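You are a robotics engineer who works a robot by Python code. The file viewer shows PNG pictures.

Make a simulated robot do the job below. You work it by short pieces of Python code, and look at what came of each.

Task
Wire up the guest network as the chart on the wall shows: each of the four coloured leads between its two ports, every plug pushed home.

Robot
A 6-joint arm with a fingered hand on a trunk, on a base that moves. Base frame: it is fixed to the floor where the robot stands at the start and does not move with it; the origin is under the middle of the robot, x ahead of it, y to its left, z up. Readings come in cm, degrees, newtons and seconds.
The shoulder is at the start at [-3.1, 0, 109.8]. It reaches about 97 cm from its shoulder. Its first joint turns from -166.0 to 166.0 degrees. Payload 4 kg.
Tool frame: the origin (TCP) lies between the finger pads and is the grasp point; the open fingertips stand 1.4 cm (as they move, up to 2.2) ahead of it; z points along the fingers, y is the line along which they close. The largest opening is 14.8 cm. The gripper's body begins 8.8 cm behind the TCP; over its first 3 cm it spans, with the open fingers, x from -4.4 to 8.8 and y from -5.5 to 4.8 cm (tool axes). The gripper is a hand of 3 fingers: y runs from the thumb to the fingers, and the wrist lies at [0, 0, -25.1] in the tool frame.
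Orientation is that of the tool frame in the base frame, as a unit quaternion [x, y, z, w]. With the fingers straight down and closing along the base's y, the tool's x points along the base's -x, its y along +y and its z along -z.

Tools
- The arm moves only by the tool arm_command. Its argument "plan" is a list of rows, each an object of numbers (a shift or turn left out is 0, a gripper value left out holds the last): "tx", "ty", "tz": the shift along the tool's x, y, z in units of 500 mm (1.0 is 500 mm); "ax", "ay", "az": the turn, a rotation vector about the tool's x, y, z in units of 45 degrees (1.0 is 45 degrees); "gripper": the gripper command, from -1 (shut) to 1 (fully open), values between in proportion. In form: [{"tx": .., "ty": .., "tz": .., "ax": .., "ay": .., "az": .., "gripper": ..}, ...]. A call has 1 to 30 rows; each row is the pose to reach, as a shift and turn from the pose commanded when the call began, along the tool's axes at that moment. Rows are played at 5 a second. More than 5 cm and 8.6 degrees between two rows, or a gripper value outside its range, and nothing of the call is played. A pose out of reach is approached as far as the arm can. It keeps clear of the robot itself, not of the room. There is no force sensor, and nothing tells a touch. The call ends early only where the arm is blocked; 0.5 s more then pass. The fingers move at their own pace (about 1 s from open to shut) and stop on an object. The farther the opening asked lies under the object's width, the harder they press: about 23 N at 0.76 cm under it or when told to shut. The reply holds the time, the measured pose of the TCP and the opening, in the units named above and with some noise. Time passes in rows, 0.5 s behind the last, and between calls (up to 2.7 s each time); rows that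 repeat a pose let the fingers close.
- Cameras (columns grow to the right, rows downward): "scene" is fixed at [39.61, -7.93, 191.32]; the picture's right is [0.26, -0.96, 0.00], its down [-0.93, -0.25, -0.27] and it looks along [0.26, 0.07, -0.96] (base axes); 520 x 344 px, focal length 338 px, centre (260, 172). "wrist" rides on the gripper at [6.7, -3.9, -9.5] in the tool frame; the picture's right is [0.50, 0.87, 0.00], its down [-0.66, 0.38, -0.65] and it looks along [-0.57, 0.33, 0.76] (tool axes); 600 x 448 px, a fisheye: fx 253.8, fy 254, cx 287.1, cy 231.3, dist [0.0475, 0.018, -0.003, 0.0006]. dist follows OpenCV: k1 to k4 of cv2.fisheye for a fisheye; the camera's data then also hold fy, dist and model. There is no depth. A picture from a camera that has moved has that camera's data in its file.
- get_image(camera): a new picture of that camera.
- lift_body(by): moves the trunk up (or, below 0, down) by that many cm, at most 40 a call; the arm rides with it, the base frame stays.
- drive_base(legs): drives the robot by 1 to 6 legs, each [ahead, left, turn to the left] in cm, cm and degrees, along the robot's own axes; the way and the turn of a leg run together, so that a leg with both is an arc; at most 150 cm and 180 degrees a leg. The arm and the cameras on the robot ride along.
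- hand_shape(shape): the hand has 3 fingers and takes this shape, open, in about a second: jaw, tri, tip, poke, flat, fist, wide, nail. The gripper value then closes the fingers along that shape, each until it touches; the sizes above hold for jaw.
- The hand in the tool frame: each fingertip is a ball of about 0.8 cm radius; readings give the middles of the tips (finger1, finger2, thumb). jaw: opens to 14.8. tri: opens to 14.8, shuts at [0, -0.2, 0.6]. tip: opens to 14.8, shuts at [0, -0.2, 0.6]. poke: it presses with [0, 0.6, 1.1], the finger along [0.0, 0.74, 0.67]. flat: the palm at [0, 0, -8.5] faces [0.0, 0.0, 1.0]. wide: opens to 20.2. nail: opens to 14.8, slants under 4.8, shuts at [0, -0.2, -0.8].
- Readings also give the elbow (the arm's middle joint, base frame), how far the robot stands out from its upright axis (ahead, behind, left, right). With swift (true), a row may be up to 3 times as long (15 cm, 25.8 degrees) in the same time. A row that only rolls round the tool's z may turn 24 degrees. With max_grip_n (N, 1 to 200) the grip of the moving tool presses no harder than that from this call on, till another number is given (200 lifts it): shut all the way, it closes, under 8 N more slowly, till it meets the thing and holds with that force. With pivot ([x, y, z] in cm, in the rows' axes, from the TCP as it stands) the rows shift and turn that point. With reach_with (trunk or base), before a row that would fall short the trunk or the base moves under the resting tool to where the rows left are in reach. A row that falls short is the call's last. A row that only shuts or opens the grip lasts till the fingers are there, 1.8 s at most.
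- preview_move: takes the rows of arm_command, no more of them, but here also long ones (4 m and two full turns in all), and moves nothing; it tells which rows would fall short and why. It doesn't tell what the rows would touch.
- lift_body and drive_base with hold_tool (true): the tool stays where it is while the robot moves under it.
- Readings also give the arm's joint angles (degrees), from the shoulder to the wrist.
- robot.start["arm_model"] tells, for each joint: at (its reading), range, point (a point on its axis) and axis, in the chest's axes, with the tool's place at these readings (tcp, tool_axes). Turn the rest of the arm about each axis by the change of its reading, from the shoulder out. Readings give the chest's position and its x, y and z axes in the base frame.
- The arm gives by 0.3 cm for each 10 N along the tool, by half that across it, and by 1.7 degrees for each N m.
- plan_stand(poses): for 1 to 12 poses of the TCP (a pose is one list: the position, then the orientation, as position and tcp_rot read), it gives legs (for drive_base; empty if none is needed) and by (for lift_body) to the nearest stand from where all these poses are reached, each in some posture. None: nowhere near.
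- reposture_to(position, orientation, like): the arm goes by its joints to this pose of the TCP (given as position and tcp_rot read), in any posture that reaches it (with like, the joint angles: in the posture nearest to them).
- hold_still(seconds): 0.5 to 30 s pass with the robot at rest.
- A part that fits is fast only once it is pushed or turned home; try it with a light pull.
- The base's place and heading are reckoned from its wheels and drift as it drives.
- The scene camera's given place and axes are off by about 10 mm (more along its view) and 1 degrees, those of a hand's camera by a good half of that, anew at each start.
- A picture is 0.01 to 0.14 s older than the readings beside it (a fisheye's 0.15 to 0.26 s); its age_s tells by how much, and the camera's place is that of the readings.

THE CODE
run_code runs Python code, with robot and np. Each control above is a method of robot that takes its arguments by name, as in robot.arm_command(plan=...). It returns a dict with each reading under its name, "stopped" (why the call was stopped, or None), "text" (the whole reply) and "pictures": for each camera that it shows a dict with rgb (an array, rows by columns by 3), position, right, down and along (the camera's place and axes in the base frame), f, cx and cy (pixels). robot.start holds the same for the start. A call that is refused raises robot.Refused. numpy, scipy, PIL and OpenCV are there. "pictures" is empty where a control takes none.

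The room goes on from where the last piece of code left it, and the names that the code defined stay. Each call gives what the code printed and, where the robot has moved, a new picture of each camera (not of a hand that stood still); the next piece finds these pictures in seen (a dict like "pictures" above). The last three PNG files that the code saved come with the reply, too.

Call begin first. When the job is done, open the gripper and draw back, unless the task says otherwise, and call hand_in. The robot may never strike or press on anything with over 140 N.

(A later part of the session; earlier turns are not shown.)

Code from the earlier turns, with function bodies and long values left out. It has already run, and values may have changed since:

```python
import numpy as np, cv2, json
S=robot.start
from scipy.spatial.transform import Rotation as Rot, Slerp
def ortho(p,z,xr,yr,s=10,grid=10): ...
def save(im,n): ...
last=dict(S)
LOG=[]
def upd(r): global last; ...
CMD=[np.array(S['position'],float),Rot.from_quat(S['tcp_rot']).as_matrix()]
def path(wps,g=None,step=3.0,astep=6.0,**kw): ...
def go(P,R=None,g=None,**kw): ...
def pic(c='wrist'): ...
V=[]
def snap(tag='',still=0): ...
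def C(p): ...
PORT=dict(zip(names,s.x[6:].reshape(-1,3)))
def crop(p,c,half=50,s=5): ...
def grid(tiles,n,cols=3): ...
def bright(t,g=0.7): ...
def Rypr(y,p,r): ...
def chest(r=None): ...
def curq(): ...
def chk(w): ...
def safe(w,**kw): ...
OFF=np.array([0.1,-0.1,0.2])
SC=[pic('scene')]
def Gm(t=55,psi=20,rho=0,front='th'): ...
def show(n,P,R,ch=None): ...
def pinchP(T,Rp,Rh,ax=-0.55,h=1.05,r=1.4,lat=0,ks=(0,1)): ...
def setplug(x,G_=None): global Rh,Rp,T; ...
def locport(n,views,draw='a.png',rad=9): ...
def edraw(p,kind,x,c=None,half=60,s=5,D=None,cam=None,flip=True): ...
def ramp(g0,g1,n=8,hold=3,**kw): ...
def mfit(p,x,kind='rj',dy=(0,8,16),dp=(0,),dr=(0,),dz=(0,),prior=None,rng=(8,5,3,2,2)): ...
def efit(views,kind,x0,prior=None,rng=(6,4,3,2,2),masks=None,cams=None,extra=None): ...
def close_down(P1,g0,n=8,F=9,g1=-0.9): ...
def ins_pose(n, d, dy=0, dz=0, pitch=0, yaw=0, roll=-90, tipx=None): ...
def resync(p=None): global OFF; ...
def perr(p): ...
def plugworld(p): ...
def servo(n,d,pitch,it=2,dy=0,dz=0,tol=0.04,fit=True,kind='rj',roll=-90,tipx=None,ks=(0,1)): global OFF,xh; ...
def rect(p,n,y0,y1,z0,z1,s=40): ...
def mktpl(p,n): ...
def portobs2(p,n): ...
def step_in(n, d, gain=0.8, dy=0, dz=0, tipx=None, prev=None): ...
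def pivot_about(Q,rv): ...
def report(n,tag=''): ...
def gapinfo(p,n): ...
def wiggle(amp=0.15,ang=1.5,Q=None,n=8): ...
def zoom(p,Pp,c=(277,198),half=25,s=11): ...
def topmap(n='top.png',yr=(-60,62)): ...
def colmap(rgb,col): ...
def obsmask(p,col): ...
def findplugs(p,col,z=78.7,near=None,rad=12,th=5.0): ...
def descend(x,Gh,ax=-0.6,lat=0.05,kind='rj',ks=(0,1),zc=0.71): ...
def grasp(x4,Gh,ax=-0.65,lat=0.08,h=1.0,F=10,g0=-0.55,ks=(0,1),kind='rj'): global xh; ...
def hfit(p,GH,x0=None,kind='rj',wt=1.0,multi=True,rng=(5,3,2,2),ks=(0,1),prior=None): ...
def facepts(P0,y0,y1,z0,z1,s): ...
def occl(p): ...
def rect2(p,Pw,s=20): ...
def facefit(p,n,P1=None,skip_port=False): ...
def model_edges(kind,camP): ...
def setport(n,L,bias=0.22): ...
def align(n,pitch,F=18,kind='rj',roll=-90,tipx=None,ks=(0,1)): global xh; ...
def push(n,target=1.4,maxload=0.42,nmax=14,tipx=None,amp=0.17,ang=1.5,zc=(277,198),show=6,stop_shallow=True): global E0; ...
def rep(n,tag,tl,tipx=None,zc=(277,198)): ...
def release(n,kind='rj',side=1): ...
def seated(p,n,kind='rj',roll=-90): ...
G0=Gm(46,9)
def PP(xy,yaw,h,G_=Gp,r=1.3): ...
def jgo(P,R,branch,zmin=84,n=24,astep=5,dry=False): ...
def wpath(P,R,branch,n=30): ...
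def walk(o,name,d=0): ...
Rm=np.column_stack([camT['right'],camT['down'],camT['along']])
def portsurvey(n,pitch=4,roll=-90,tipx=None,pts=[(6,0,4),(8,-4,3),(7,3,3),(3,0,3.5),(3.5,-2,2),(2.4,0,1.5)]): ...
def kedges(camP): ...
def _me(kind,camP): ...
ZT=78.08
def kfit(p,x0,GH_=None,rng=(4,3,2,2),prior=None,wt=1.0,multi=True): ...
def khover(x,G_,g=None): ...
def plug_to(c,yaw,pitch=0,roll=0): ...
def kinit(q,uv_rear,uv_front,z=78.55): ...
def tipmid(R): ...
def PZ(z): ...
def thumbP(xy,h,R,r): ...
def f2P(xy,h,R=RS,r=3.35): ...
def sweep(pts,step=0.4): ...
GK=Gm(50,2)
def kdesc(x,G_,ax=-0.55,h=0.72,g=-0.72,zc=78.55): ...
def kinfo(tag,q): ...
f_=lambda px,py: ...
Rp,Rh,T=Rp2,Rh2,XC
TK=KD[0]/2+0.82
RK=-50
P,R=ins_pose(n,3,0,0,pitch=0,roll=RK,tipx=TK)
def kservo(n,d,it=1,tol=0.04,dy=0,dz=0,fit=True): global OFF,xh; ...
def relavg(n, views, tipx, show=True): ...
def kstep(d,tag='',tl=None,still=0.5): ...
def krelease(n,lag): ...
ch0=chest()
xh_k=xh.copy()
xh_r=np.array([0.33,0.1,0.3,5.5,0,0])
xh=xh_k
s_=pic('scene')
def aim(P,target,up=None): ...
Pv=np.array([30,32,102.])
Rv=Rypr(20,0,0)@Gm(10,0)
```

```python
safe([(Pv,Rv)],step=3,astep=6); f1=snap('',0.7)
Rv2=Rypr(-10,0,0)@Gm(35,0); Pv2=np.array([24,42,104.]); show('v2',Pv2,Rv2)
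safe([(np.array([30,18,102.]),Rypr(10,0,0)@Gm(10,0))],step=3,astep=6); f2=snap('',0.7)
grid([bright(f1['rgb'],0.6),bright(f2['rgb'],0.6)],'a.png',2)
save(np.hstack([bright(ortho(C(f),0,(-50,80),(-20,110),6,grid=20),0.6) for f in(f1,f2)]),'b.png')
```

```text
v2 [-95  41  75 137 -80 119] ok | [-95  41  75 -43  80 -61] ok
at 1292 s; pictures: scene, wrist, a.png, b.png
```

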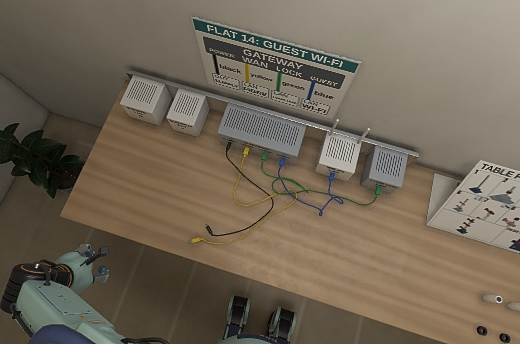

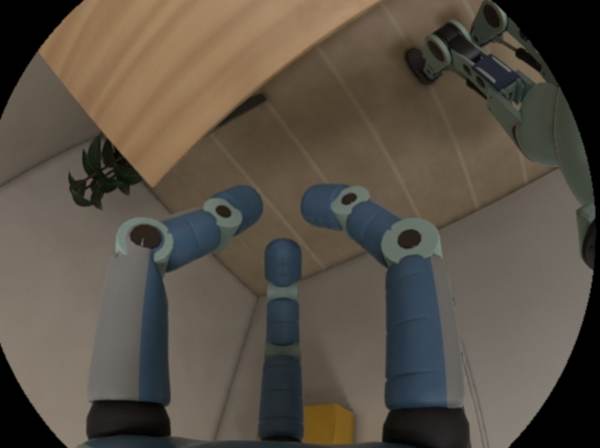

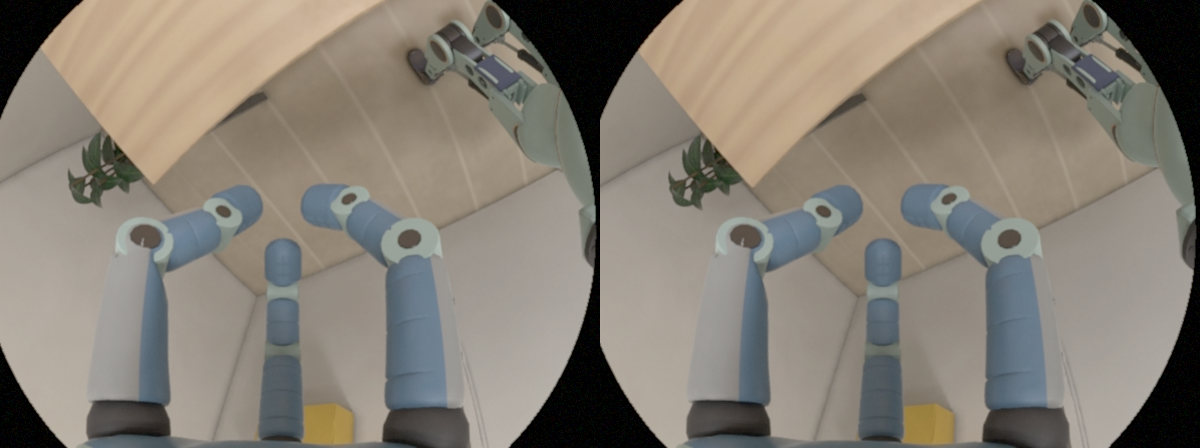

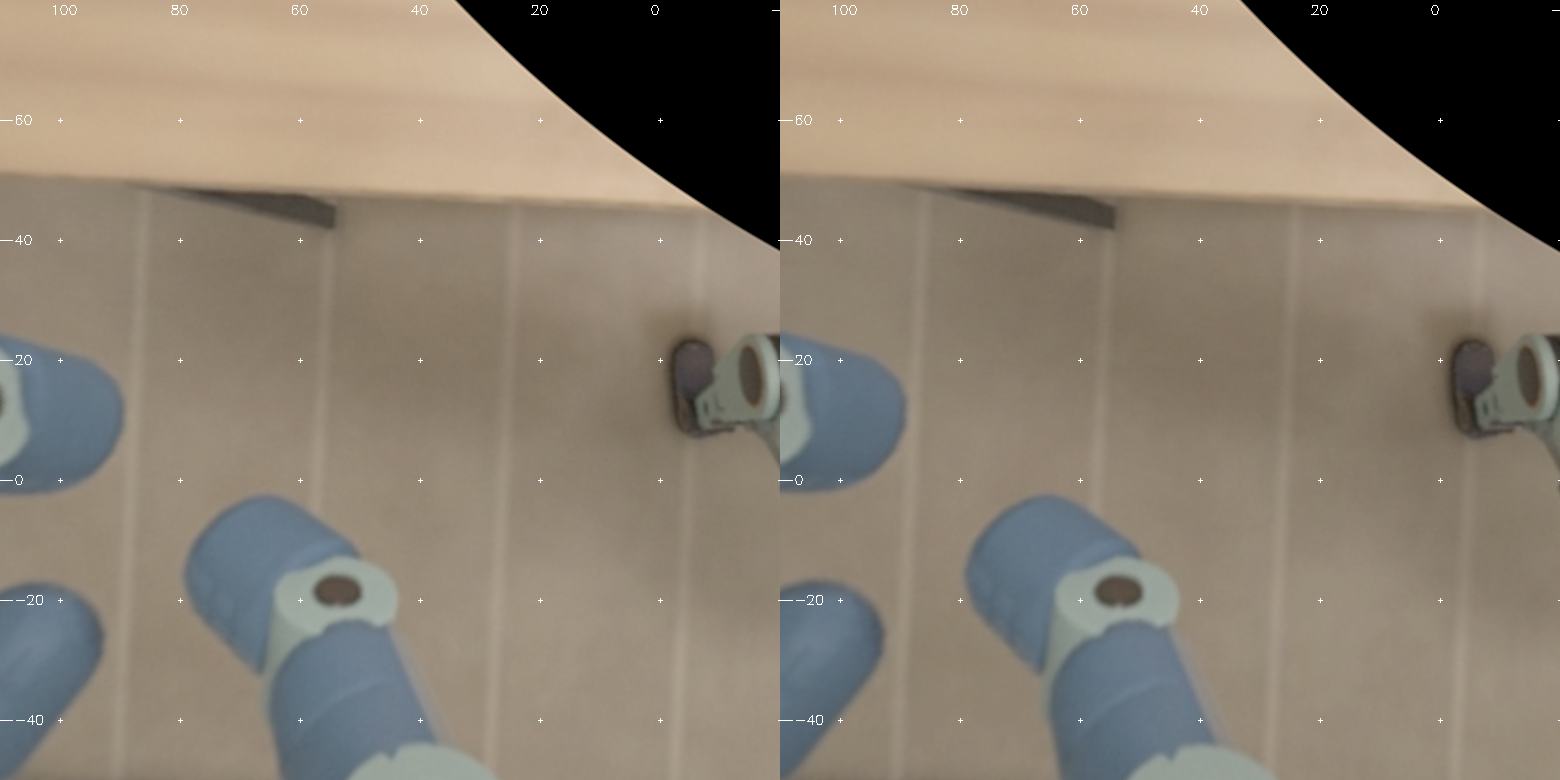

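```python
print(CMD[0],last['position'],last['elbow'],curq())
for l in LOG[-6:]: print({k:l.get(k) for k in('t','position','elbow','stopped')})
print(f1['cP'],f1['position'],f2['cP'],f2['position'])
s_=pic('scene'); save(cv2.resize(bright(s_['rgb'][230:344,0:200],0.6),None,fx=5,fy=5,interpolation=cv2.INTER_CUBIC),'a.png')
save(cv2.resize(bright(np.vstack([S['pictures']['scene']['rgb'][230:344,0:330],SC[-1]['rgb'][230:344,0:330]]),0.6),None,fx=3,fy=3,interpolation=cv2.INTER_CUBIC),'b.png')
```

```text
[ 30.  18. 102.] [29.92, 31.8, 102.22] [21.12, 0.22, 142.87] [ -76.7   19.   103.6  -21.8   51.8 -110.6]
{'t': 1286.1, 'position': [61.99, 18.0, 97.64], 'elbow': [31.44, 6.32, 133.43], 'stopped': None}
{'t': 1286.8, 'position': [61.98, 18.0, 97.64], 'elbow': [31.44, 6.32, 133.43], 'stopped': None}
{'t': 1289.7, 'position': [29.92, 32.57, 102.11], 'elbow': [21.2, 0.5, 143.13], 'stopped': None}
{'t': 1290.4, 'position': [29.96, 32.57, 102.1], 'elbow': [21.2, 0.5, 143.13], 'stopped': None}
{'t': 1291.0, 'position': [29.92, 31.81, 102.23], 'elbow': [20.98, -0.0, 143.13], 'stopped': None}
{'t': 1291.7, 'position': [29.92, 31.8, 102.22], 'elbow': [21.12, 0.22, 142.87], 'stopped': None}
[ 30.  32. 102.] [ 34.5   26.8  112.18] [ 30.  18. 102.] [ 34.37  26.12 112.27]
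at 1292 s; pictures: a.png, b.png
```

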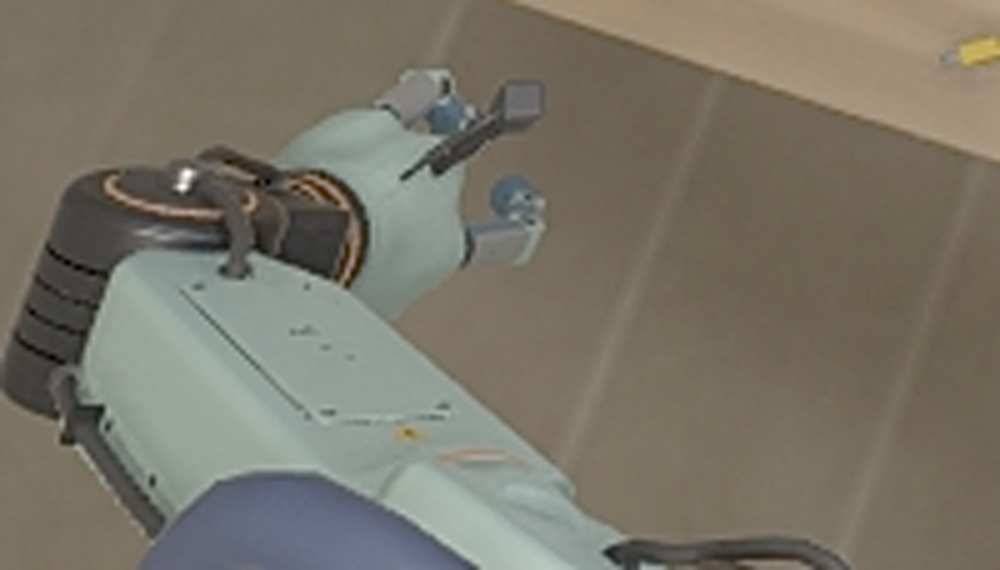

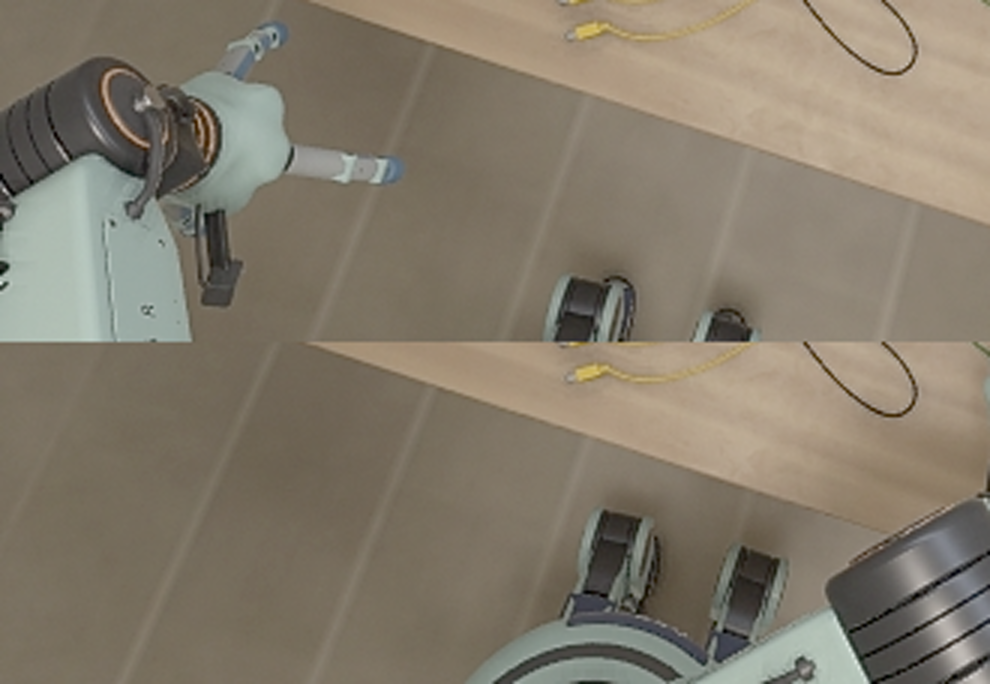

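```python
resync(snap('',0.5)); print(CMD[0])
safe([(np.array([48,25,102.]),Rypr(10,0,0)@Gm(20,0)),(np.array([56,-5,100.]),Rypr(-30,0,0)@Gm(35,0))],step=3,astep=6); q0_=snap('',0.7); print(perr(q0_),curq())
r=upd(robot.drive_base(legs=[[0,36,0]])); print(r['text'])
resync(snap('',1.0)); print(CMD[0]); topmap()
```

```text
[ 30.05  31.64 102.28]
(array([ 0.08,  0.09, -0.23]), array([ 0.18, -0.01, -0.13])) [-31.1   5.3 130.  -66.4  37.8 -65. ]
t: 1300.5
position: [56.47, 31.35, 99.73]
tcp_rot: [-0.472, 0.829, -0.26, 0.148]
grip_width: 2.33
shape: jaw
fingertips: [[1.7, 0.82, 0.64], [-1.71, 1.02, 0.63], [-0.05, -2.03, 0.59]]
joint angles: [-31.1, 5.3, 0.0, 130.0, -66.4, 37.8, -65.0]
elbow: [24.54, 24.98, 145.75]
trunk travel left (down, up): [-25.1, 6.6]
robot x, y, heading: [16.0, 21.0, -0.5]
stands out: [44.0, 29.2, 35.5, 26.0]
chest position: [9.79, 21.42, 110.43]
chest axes: [[0.9881, -0.0128, -0.1534], [0.0128, 0.9999, -0.0011], [0.1534, -0.0009, 0.9882]]
[56.59 31.15 99.84]
at 1302 s; pictures: scene, wrist, top.png
```

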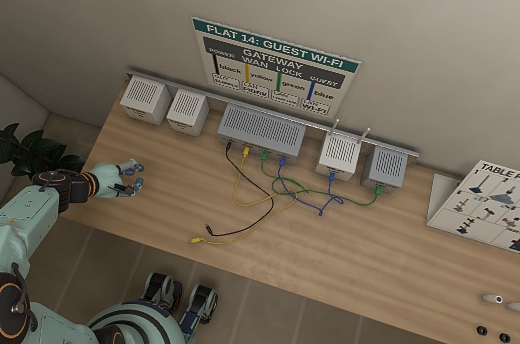

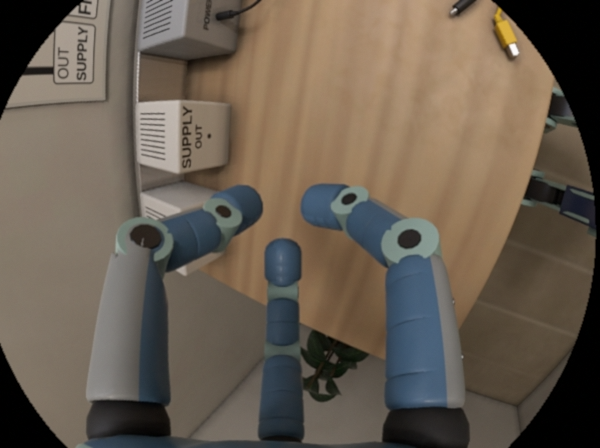

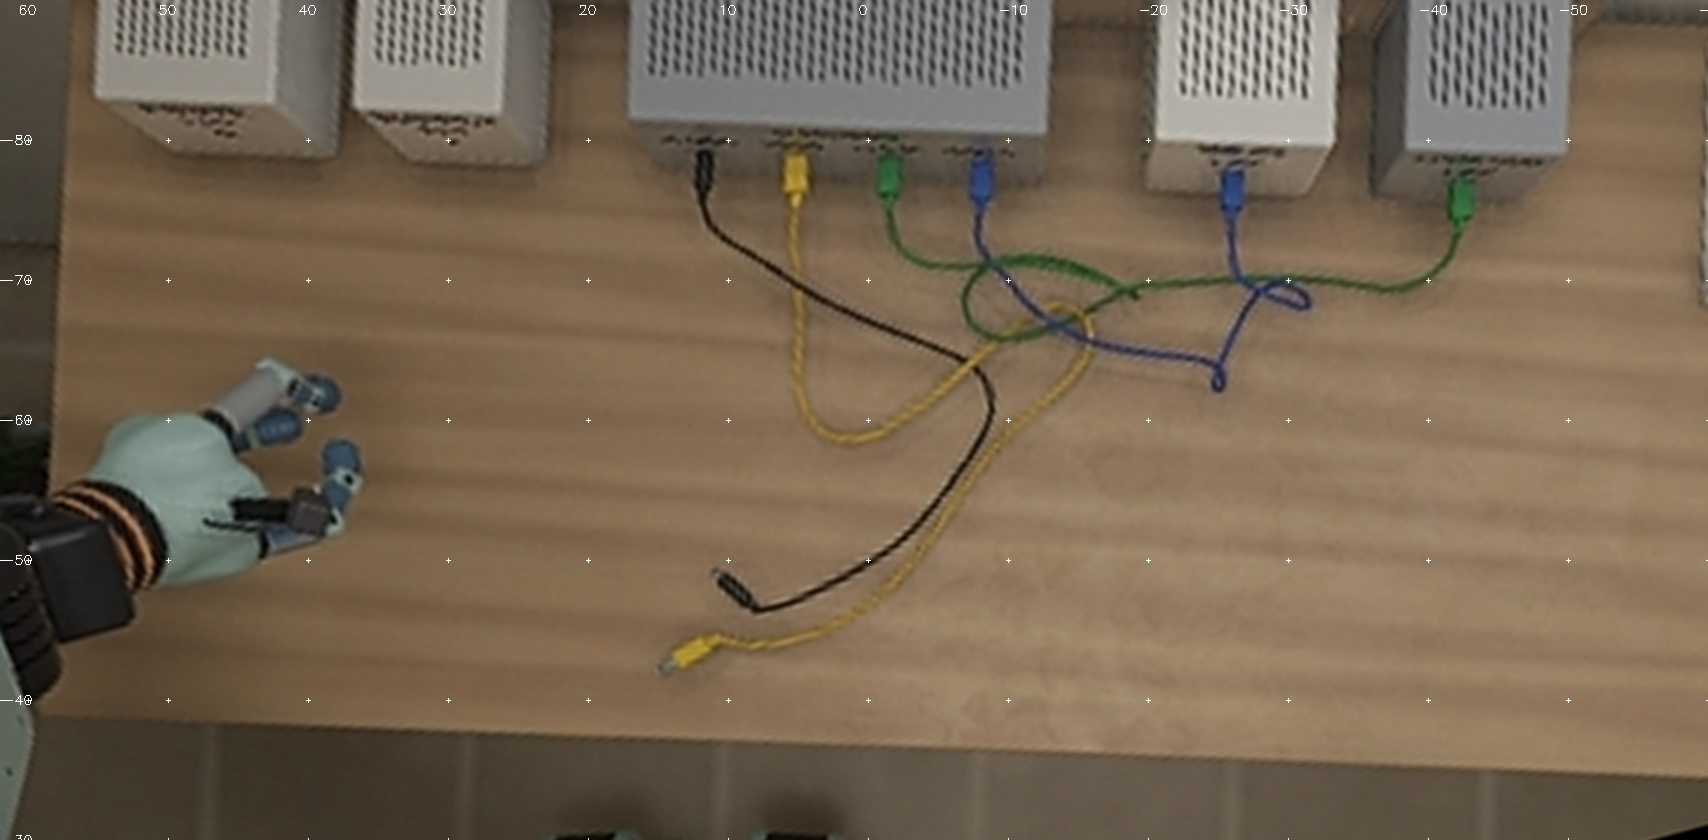

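```python
n='SUPPLY'; xh=xh_k.copy()
P,R=ins_pose(n,9,0,5,pitch=0,roll=RK,tipx=TK); show('s',P,R)
safe([(P,R)],step=2.5,astep=5,g=-0.88); resync(snap('',0.7))
LS=portsurvey(n,pitch=0,roll=RK,tipx=TK,pts=[(7,0,2),(8,-5,2.5),(7,5,1.5),(3.5,0,2),(4.5,4,0.5),(3,0,0.3)])
print(PORT[n],PORT['FIBRE'],PORT['POWER'])
Ps=locport(n,LS,rad=14)
for q in LS: P1,s_,t=facefit(q,n,P1=Ps); print(P1,round(s_,2))
```

```text
s [-29  44 123  57 -74 121] ok | [ -29   44  123 -123   74  -59] ok
[79.16 28.41 82.96] [79.98 44.42 82.93] [78.38 10.88 82.98]
SUPPLY [79.65 28.29 82.83] shift [ 0.49 -0.12 -0.13] [0.04 0.07 0.08 0.05 0.09 0.08]
[79.57 28.25 82.92] 0.99
[79.78 28.26 82.84] 0.99
[79.77 28.27 82.84] 0.99
[79.67 28.32 82.82] 0.98
[79.56 28.31 82.79] 0.98
[79.57 28.27 82.82] 0.97
at 1316 s; pictures: scene, wrist, a.png
```

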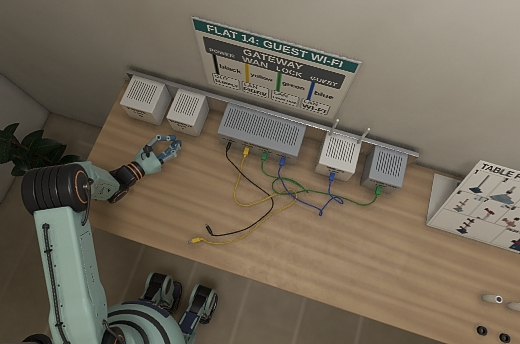

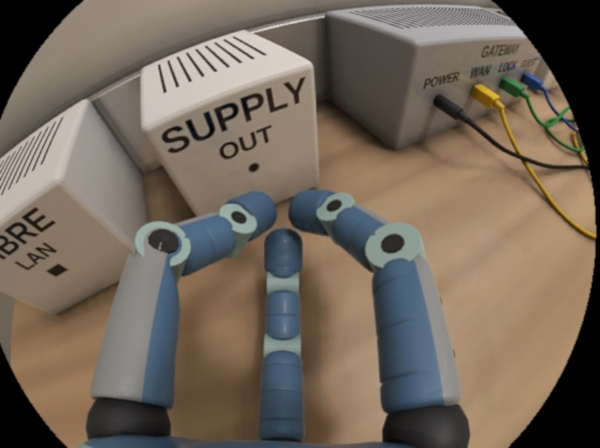

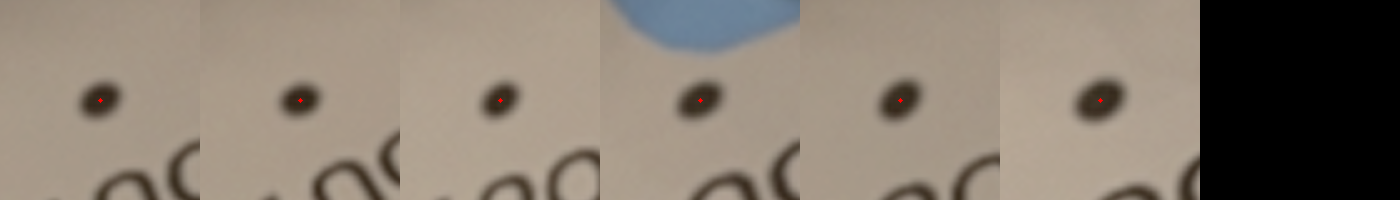

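```python
PORT[n]=Ps; setport(n,LS); mktpl(LS[-1],n)
go(CMD[0]+[-6,0,8],step=2)
xk=np.array([48.3,9.5,78.55,42,0,0]); GK=Gm(50,2); setplug(xk,GK); show('k2',pinchP(T,Rp,Rh),Rh)
P=pinchP(T,Rp,Rh,h=10,lat=-1,ax=0); show('k2 high',P,Rh)
w=[(np.array([58,20,94.]),Rypr(0,0,0)@Gm(5,0)),(np.array([52,11,91.]),Rypr(42,0,0)@Gm(20,0)),(P,Rh)]
print(chk(w))
```

```text
SUPPLY mean [79.46 28.33 82.97] sd [0.09 0.05 0.04]
k2 [ 47  44 133 -89 -56 176] NO | [ 47  44 133  91  56  -4] ok
k2 high [  48   29  135  -99  -57 -168] ok | [ 48  29 135  81  57  12] ok
CHK FAIL [ -28.08   11.15  117.22 -119.48   22.19 -348.35] [ 47.84  33.89 135.66  81.42  63.81 -63.62] 22.185367887898366
False
at 1317 s; pictures: scene, wrist
```

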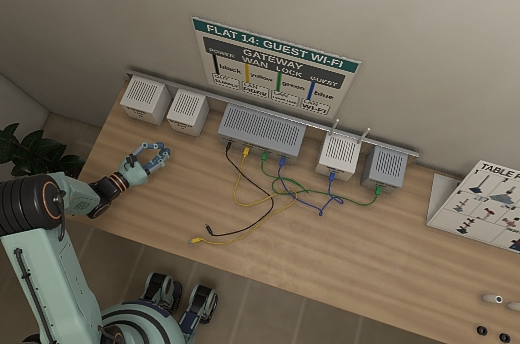

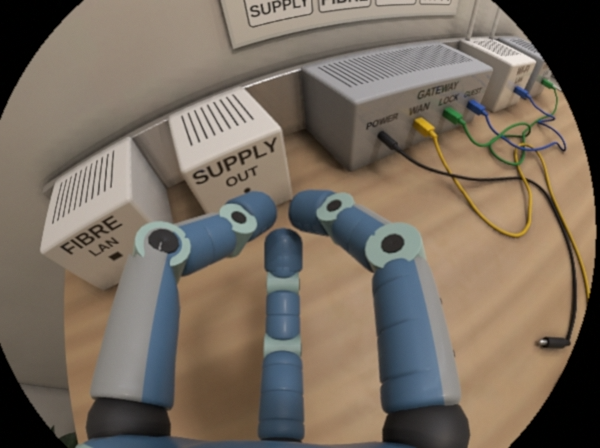

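```python
safe([(np.array([60,24,98.]),CMD[1])],step=2.5)
Ph=pinchP(T,Rp,Rh,h=19,lat=0,ax=5)
w=wpath(Ph,Rh,1); print([ (P_-25.1*R_[:,2]).round().tolist() for P_,R_ in w[::4]])
r=path(w,step=2.5,astep=7,g=-0.62); print(r['stopped'],curq().round()); resync(snap('',0.7)); print(CMD[0],Ph)
safe([(P,Rh)],step=2); resync(snap('',0.7)); q=V[-1]; print(CMD[0],P)
grid([edraw(q,'k',xk,None,50,7)],'a.png',1)
```

```text
range [ -32.   12.  103. -117.   57.  -56.] [ 41.  26. 141.  78.  74.  30.]
[[39.0, 36.0, 106.0], [45.0, 41.0, 108.0], [53.0, 40.0, 113.0], [60.0, 33.0, 119.0], [62.0, 21.0, 122.0], [58.0, 9.0, 122.0], [50.0, 1.0, 119.0], [40.0, -1.0, 115.0]]
None [ 40.  12. 137.  79.  57.  29.]
[52.22 13.04 97.99] [52.01 12.84 98.  ]
[49.12  8.69 89.13] [48.96  8.75 89.  ]
at 1335 s; pictures: scene, wrist, a.png
```

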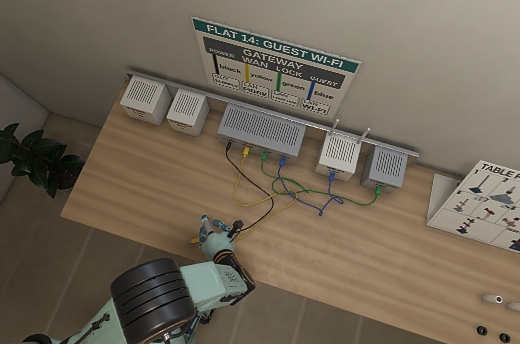

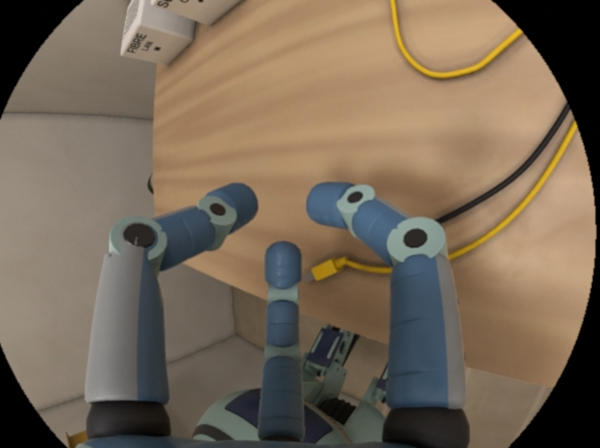

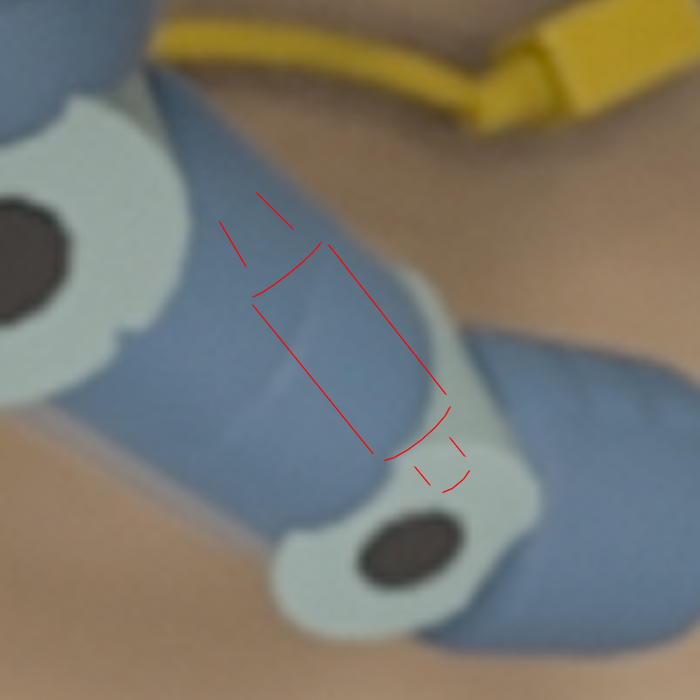

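```python
setplug(xk,GK)
safe([(pinchP(T,Rp,Rh,h=5,lat=-2,ax=-1.5)-OFF,Rh),(pinchP(T,Rp,Rh,h=3.6,lat=-2,ax=-1.5)-OFF,Rh)],step=1.5); p=snap('',0.6); print(perr(p))
best=max((mfit(p,xk+[dx,dy,0,0,0,0],'k',dy=(0,),prior=[0,0,50,0.01,2,1],rng=(6,4,3,2)) for dx in(-.4,0,.4) for dy in(-.4,0,.4)),key=lambda r:r[1]['n']); x,e,D=best; print(x,e)
print('free',efit([p],'k',x,prior=[0,0,0,0.01,2,1],rng=(2,2))[0])
grid([edraw(p,'k',x,None,60,6,D[0])],'a.png',1)
```

```text
(array([-0.16, -0.  , -0.03]), array([-0.11,  0.28, -0.15]))
[48.79 10.07 78.55 46.31 -0.04  0.  ] {'med': 0.01, 'n': 69, 'N': 69, 'sd': array([0.01, 0.02, 0.01, 0.44, 0.25, 0.5 ])}
free [48.79 10.11 78.51 46.22 -0.09  0.01]
at 1337 s; pictures: scene, wrist, a.png
```

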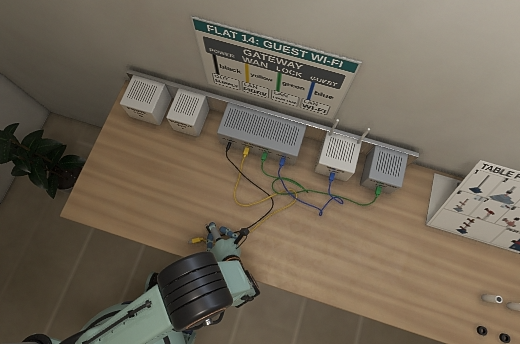

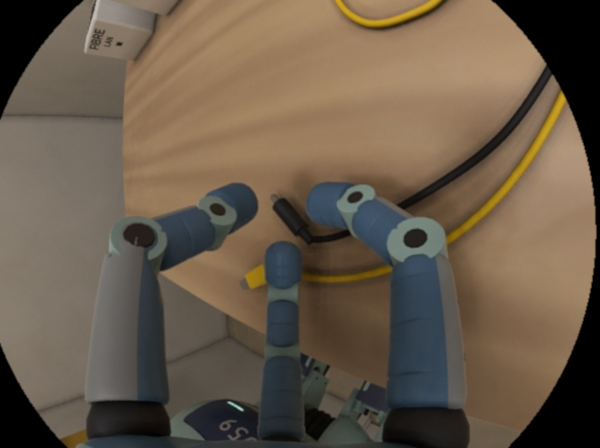

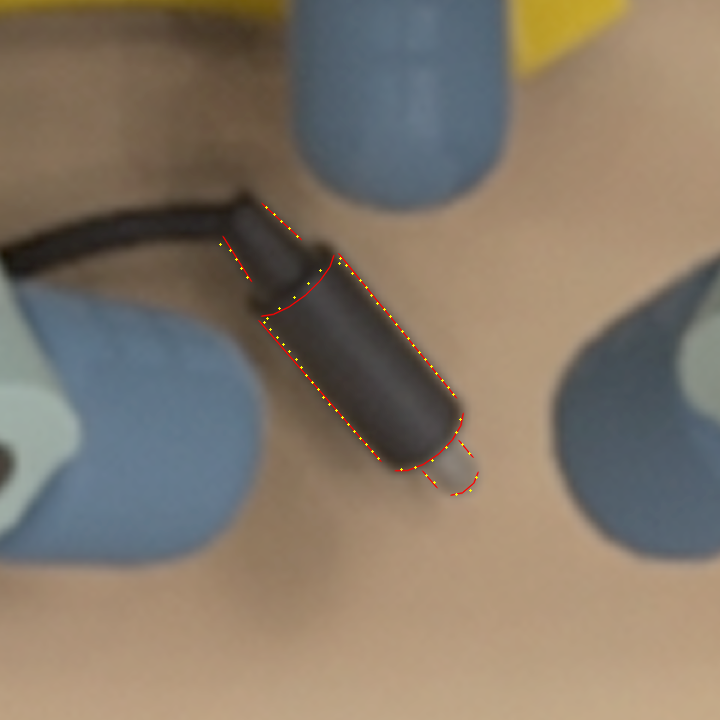

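```python
safe([(np.array([59,3,88.]),Rh)],step=2); qa=snap('',0.6)
save(np.hstack([ortho(C(V[-4]),78.22,(52,76),(-8,14),36),ortho(C(qa),78.22,(52,76),(-8,14),36)]),'b.png'); print(V[-4]['cP'])
```

```text
[52.01 12.84 98.  ]
at 1339 s; pictures: scene, wrist, b.png
```

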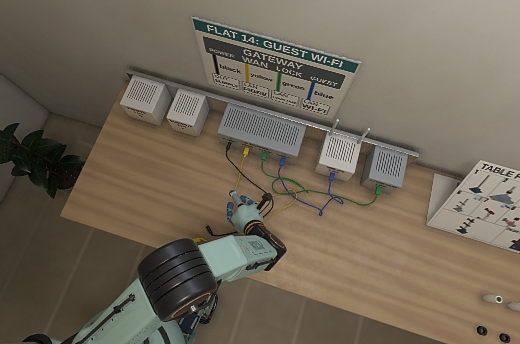

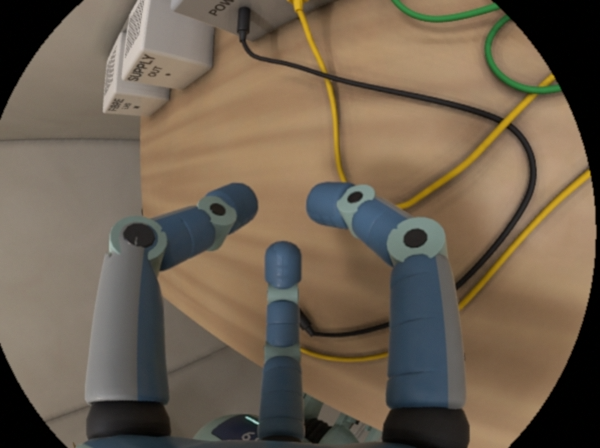

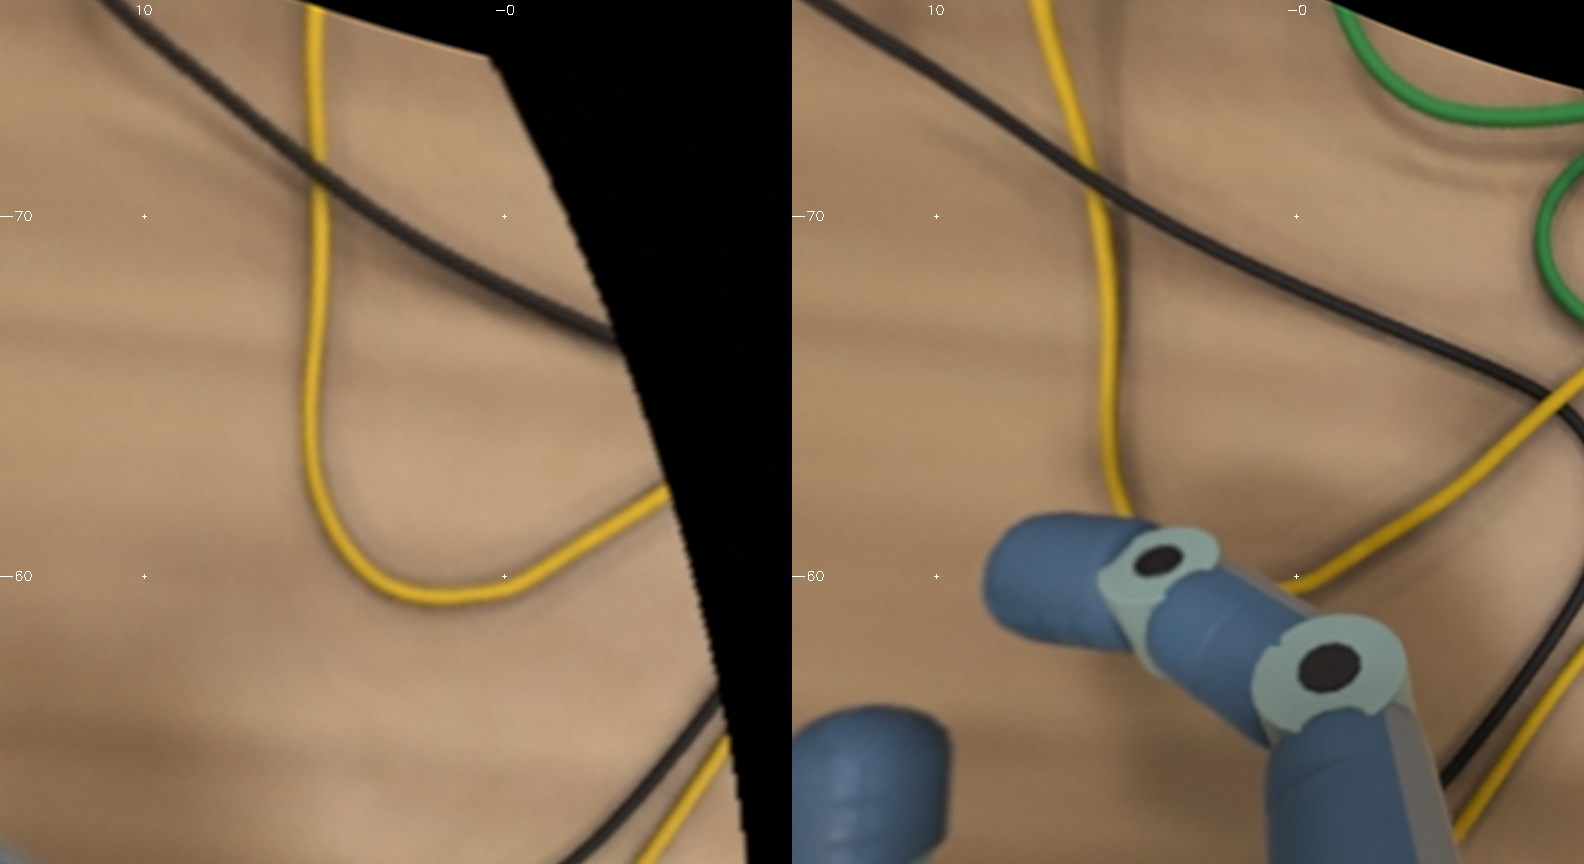

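```python
setplug(x,GK); safe([(pinchP(T,Rp,Rh,h=6,ax=-0.5)-OFF,Rh)],step=2)
x4=kdesc(x,GK,ax=-0.55,h=0.70,zc=78.53)
close_down(CMD[0].copy(),-0.72,F=8); b=snap('',0.5); kinfo('grip',b); tl=[bright(crop(b,(285,220),50,6))]
XC=np.array([63.2,5.2,ZT]); Rp2=Rypr(40,0,0); Rh2=Rp2@GK
if abs(b['tips'][0,0]-b['tips'][1,0])>2.12:
    safe([(CMD[0]+[0,0,0.9],CMD[1]),(pinchP(XC,Rp2,Rh2,h=1.6,ax=0)-OFF,Rh2)],step=0.7,astep=1.5)
    go(pinchP(XC,Rp2,Rh2,h=1.05,ax=0)-OFF,Rh2,step=0.25); Rp,Rh,T=Rp2,Rh2,XC
    c=snap('',0.5); kinfo('on cord',c); tl.append(bright(crop(c,(285,220),50,6)))
    ramp(-1,-0.75,7,hold=2,max_grip_n=200); d_=snap('',0.8); kinfo('open',d_); tl.append(bright(crop(d_,(285,220),50,6)))
grid(tl,'a.png',3)
```

```text
down [48.76 10.07 78.53 46.35 -0.15  0.  ] 50 51 0.15
grip 1.25 [[0.97, 0.3, 0.41], [-1.07, 0.27, 0.39], [-0.05, -0.69, 0.23]] perr [0.   0.05 0.04] tipz [1.16 1.2  2.04]
at 1350 s; pictures: scene, wrist, a.png
```

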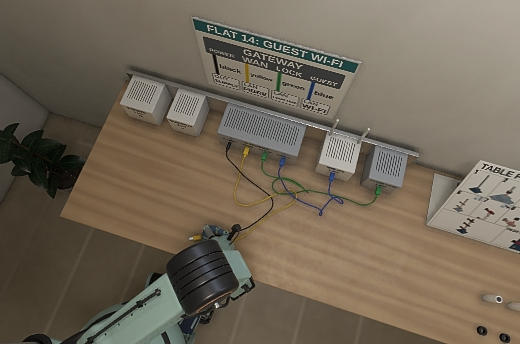

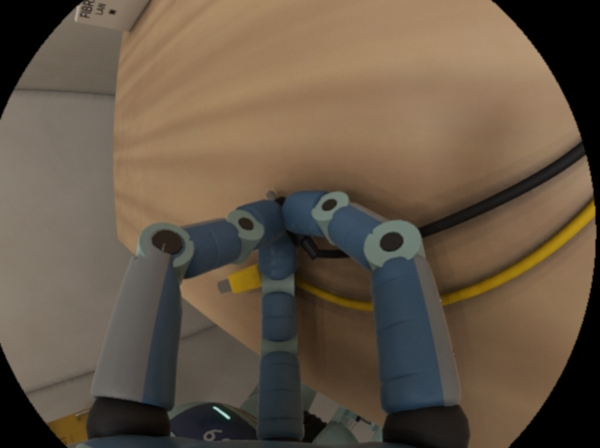

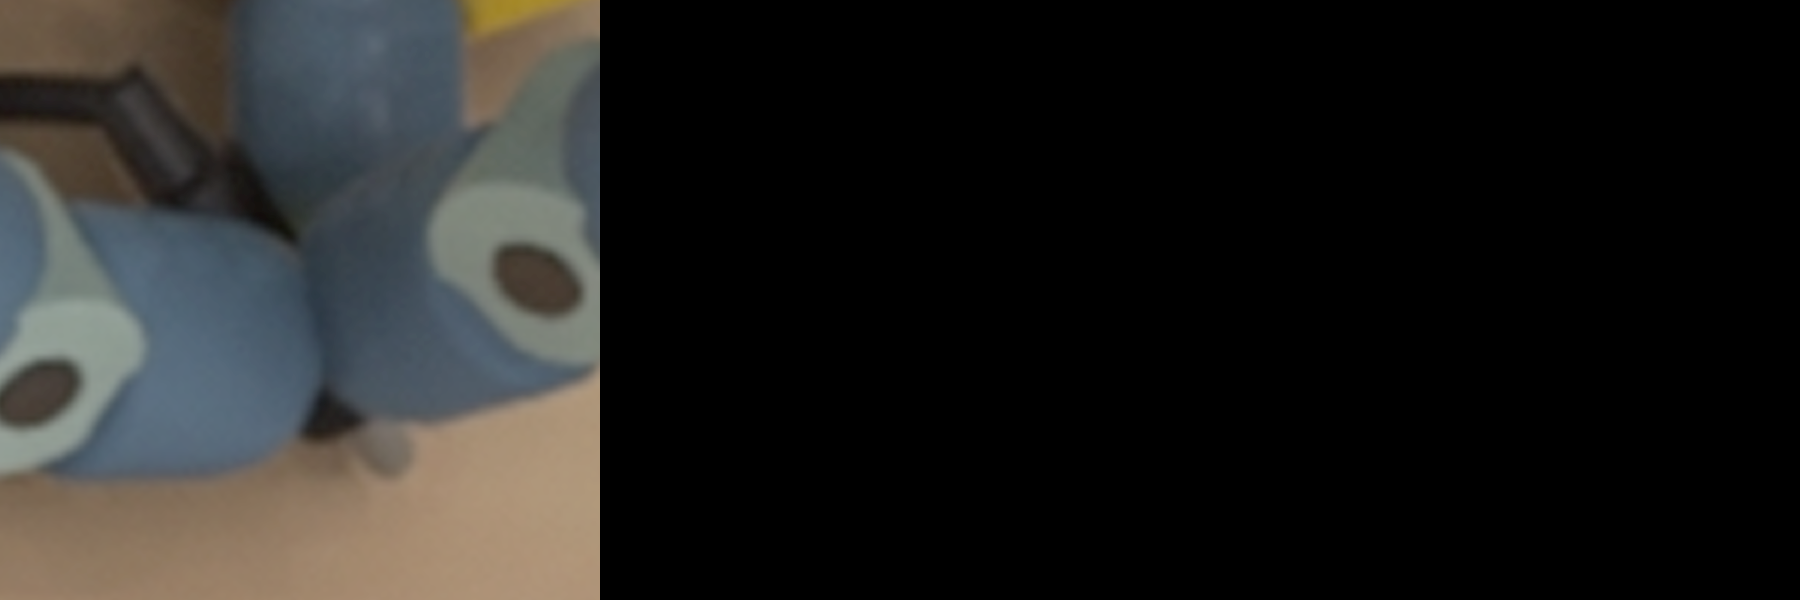

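```python
go(CMD[0]+[0,0,0.3],step=0.15); ramp(-1,-0.7,7,hold=2,max_grip_n=200); q=snap('',0.6); kinfo('open',q)
x5,e,D=efit([q],'k',x4,prior=[0,0,3,0.01,2,1],rng=(5,3,2)); print(x5,e); tl=[edraw(q,'k',x5,(285,220),50,6,D[0])]
for h in(0.85,0.7,0.6,0.5,0.4):
    go(pinchP(T,Rp,Rh,h=h,ax=-0.55)-OFF,Rh,step=0.2); q=snap('',0.5); kinfo(h,q)
    if q['tips'][:2,1].mean()<0.8: break
x5,e,D=efit([q],'k',x5,prior=[0,0,3,0.01,2,1],rng=(5,3,2)); print(x5,e); tl.append(edraw(q,'k',x5,(285,220),50,6,D[0])); grid(tl,'a.png',2)
```

```text
open 2.12 [[1.58, 0.86, 0.55], [-1.75, 0.99, 0.66], [0.02, -1.92, 0.67]] perr [-0.11 -0.06  0.03] tipz [0.93 0.78 2.98]
[48.68 10.13 78.53 45.06 -0.22  0.01] {'med': 0.16, 'n': 51, 'N': 54, 'sd': array([0.01, 0.08, 0.08, 0.45, 0.27, 0.5 ])}
0.85 2.15 [[1.58, 0.86, 0.55], [-1.75, 0.91, 0.68], [0.02, -1.92, 0.67]] perr [-0.09  0.07  0.25] tipz [1.   0.9  3.05]
0.7 2.22 [[1.59, 0.89, 0.48], [-1.55, 0.88, 0.61], [0.02, -1.92, 0.67]] perr [-0.07  0.02  0.18] tipz [0.8  0.74 2.82]
0.6 2.1 [[1.68, 0.97, 0.57], [-1.68, 0.95, 0.64], [0.02, -1.92, 0.67]] perr [-0.09  0.04  0.32] tipz [0.72 0.71 2.86]
0.5 2.06 [[1.58, 0.77, 0.64], [-1.58, 0.79, 0.64], [0.02, -1.92, 0.67]] perr [-0.19  0.1   0.28] tipz [0.69 0.7  2.73]
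[48.61 10.39 78.42 45.27 -0.3   0.02] {'med': 0.21, 'n': 52, 'N': 52, 'sd': array([0.01, 0.09, 0.09, 0.47, 0.27, 0.5 ])}
at 1360 s; pictures: scene, wrist, a.png
```

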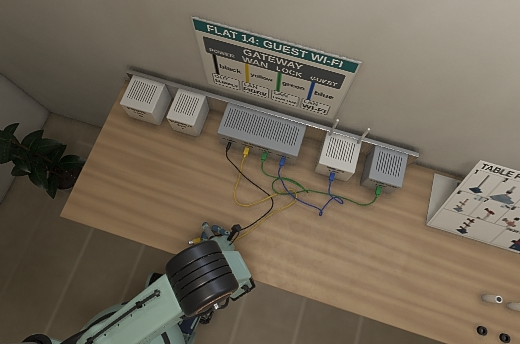

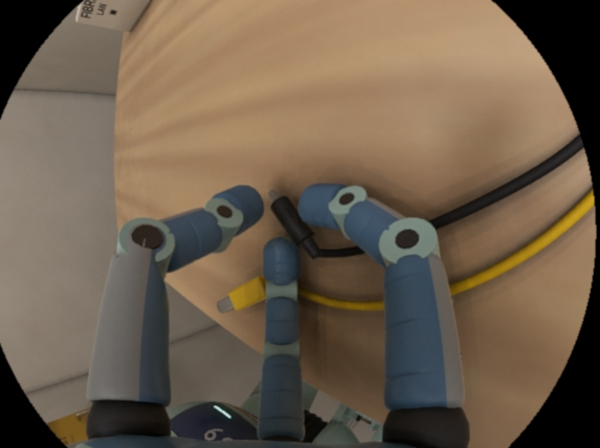

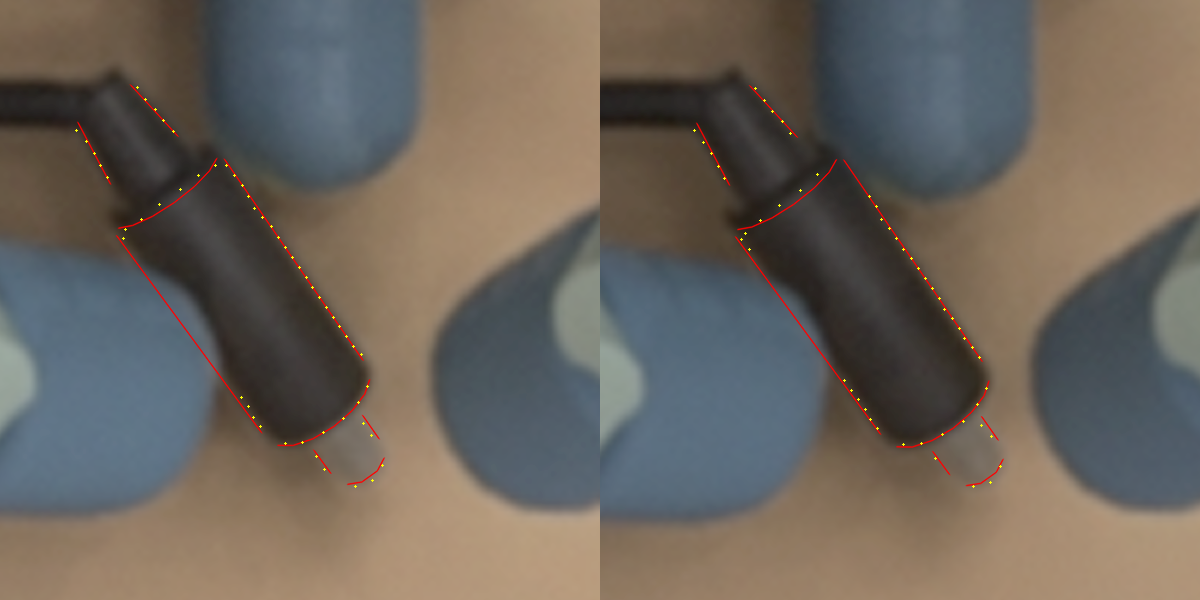

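```python
close_down(CMD[0].copy(),-0.70,F=8); b=snap('',0.5); kinfo('grip',b); tl=[bright(crop(b,(285,220),50,6))]
XC=np.array([63.2,5.2,ZT]); Rp2=Rypr(40,0,0); Rh2=Rp2@GK
if abs(b['tips'][0,0]-b['tips'][1,0])>2.12 and b['tips'][2,1]<-0.8:
    safe([(CMD[0]+[0,0,1.0],CMD[1]),(pinchP(XC,Rp2,Rh2,h=1.55,ax=0)-OFF,Rh2)],step=0.7,astep=1.5)
    go(pinchP(XC,Rp2,Rh2,h=1.0,ax=0)-OFF,Rh2,step=0.25); Rp,Rh,T=Rp2,Rh2,XC
    c=snap('',0.5); kinfo('on cord',c); tl.append(bright(crop(c,(285,220),50,6)))
    ramp(-1,-0.75,7,hold=2,max_grip_n=200); d_=snap('',0.8); kinfo('open',d_); tl.append(bright(crop(d_,(285,220),50,6)))
grid(tl,'a.png',3)
```

```text
grip 1.16 [[1.02, 0.3, 0.43], [-1.09, 0.19, 0.46], [-0.08, -0.7, 0.31]] perr [-0.16 -0.06  0.03] tipz [0.94 1.01 1.79]
at 1364 s; pictures: scene, wrist, a.png
```

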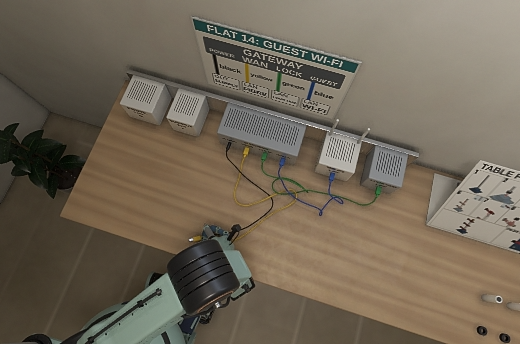

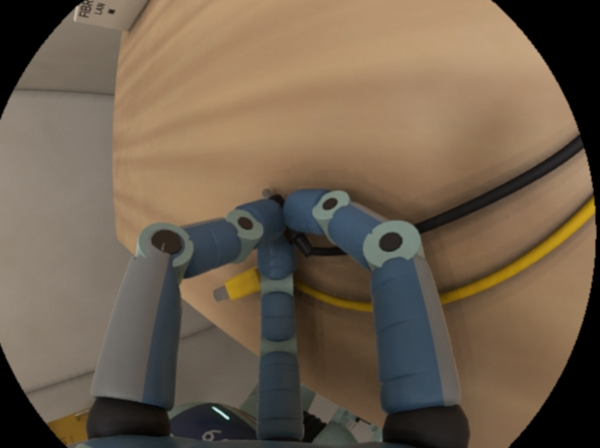

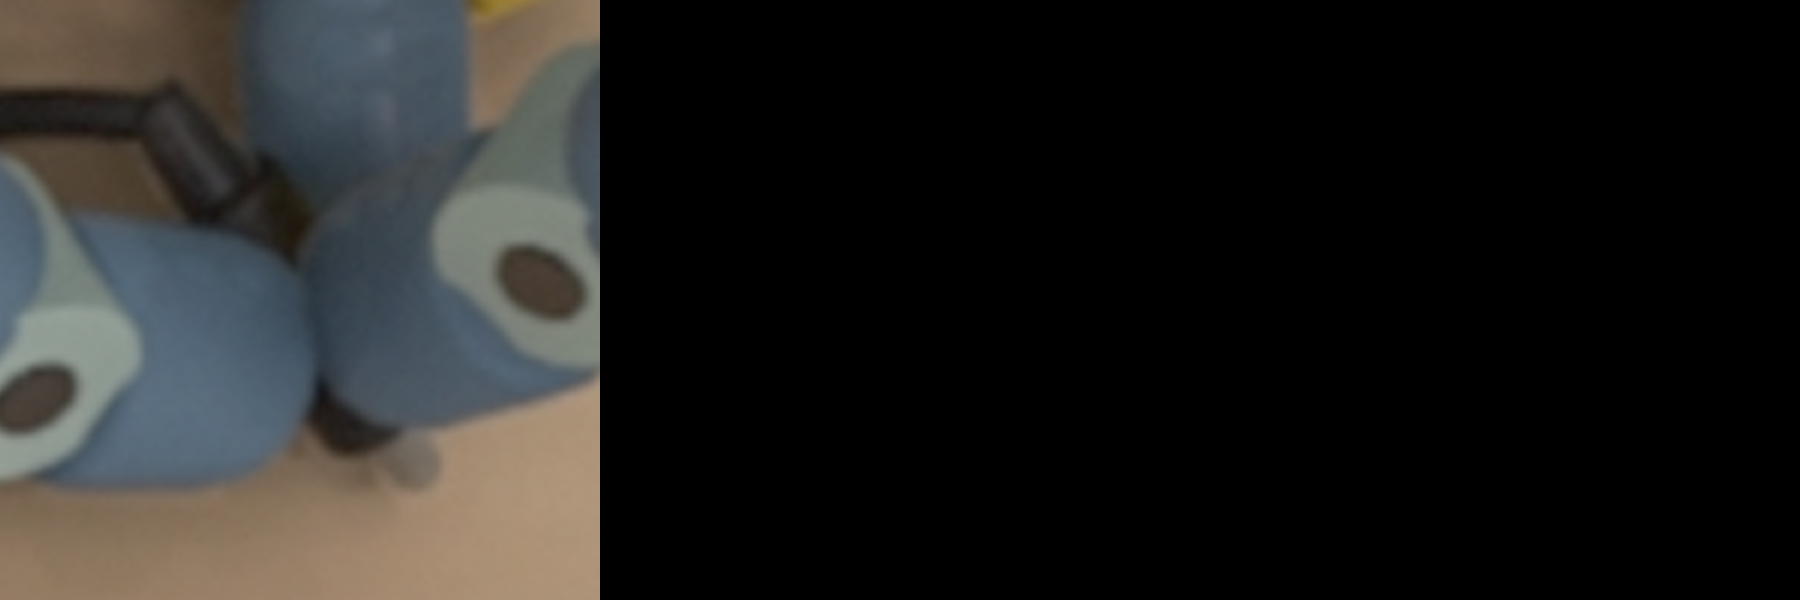

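```python
go(CMD[0]+[0,0,0.45],step=0.15); ramp(-1,-0.72,7,hold=2,max_grip_n=200); q=snap('',0.6); kinfo('open',q)
x5,e,D=efit([q],'k',np.r_[x4[:2],78.48,x4[3],0,0],prior=[0,0,10,0.3,2,1],rng=(6,4,3,2)); print(x5,e); tl=[edraw(q,'k',x5,(285,220),50,6,D[0])]
setplug(x5,GK); go(pinchP(T,Rp,Rh,h=0.68,ax=-0.4)-OFF,Rh,step=0.15); q=snap('',0.5); kinfo('low',q)
close_down(pinchP(T,Rp,Rh,h=0.55,ax=-0.4)-OFF,-0.72,F=4); b=snap('',1.0); kinfo('grip',b); tl.append(bright(crop(b,(285,220),50,6)))
go(CMD[0]+[0,0,0.8],step=0.2); c=snap('',0.5); kinfo('lift',c); tl.append(bright(crop(c,(285,220),50,6)))
grid(tl,'a.png',3)
```

```text
open 2.07 [[1.56, 0.86, 0.53], [-1.59, 0.99, 0.59], [-0.03, -1.79, 0.52]] perr [-0.09  0.08 -0.01] tipz [0.85 0.73 2.89]
[48.86 10.42 78.48 42.34 -0.01  0.01] {'med': 0.27, 'n': 31, 'N': 38, 'sd': array([0.02, 0.05, 0.05, 0.75, 0.25, 0.5 ])}
low 2.11 [[1.56, 0.97, 0.55], [-1.5, 0.76, 0.6], [-0.03, -1.79, 0.52]] perr [-0.14 -0.01  0.21] tipz [0.71 0.85 2.84]
grip 1.02 [[1.02, 0.58, 0.5], [-1.1, 0.39, 0.43], [0.01, -0.93, 0.39]] perr [-0.12  0.02  0.07] tipz [0.77 0.98 2.  ]
lift 0.85 [[1.05, 0.39, 0.57], [-1.1, 0.39, 0.43], [-0.05, -0.83, 0.32]] perr [-0.16  0.14  0.09] tipz [1.69 1.79 2.79]
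at 1382 s; pictures: scene, wrist, a.png
```

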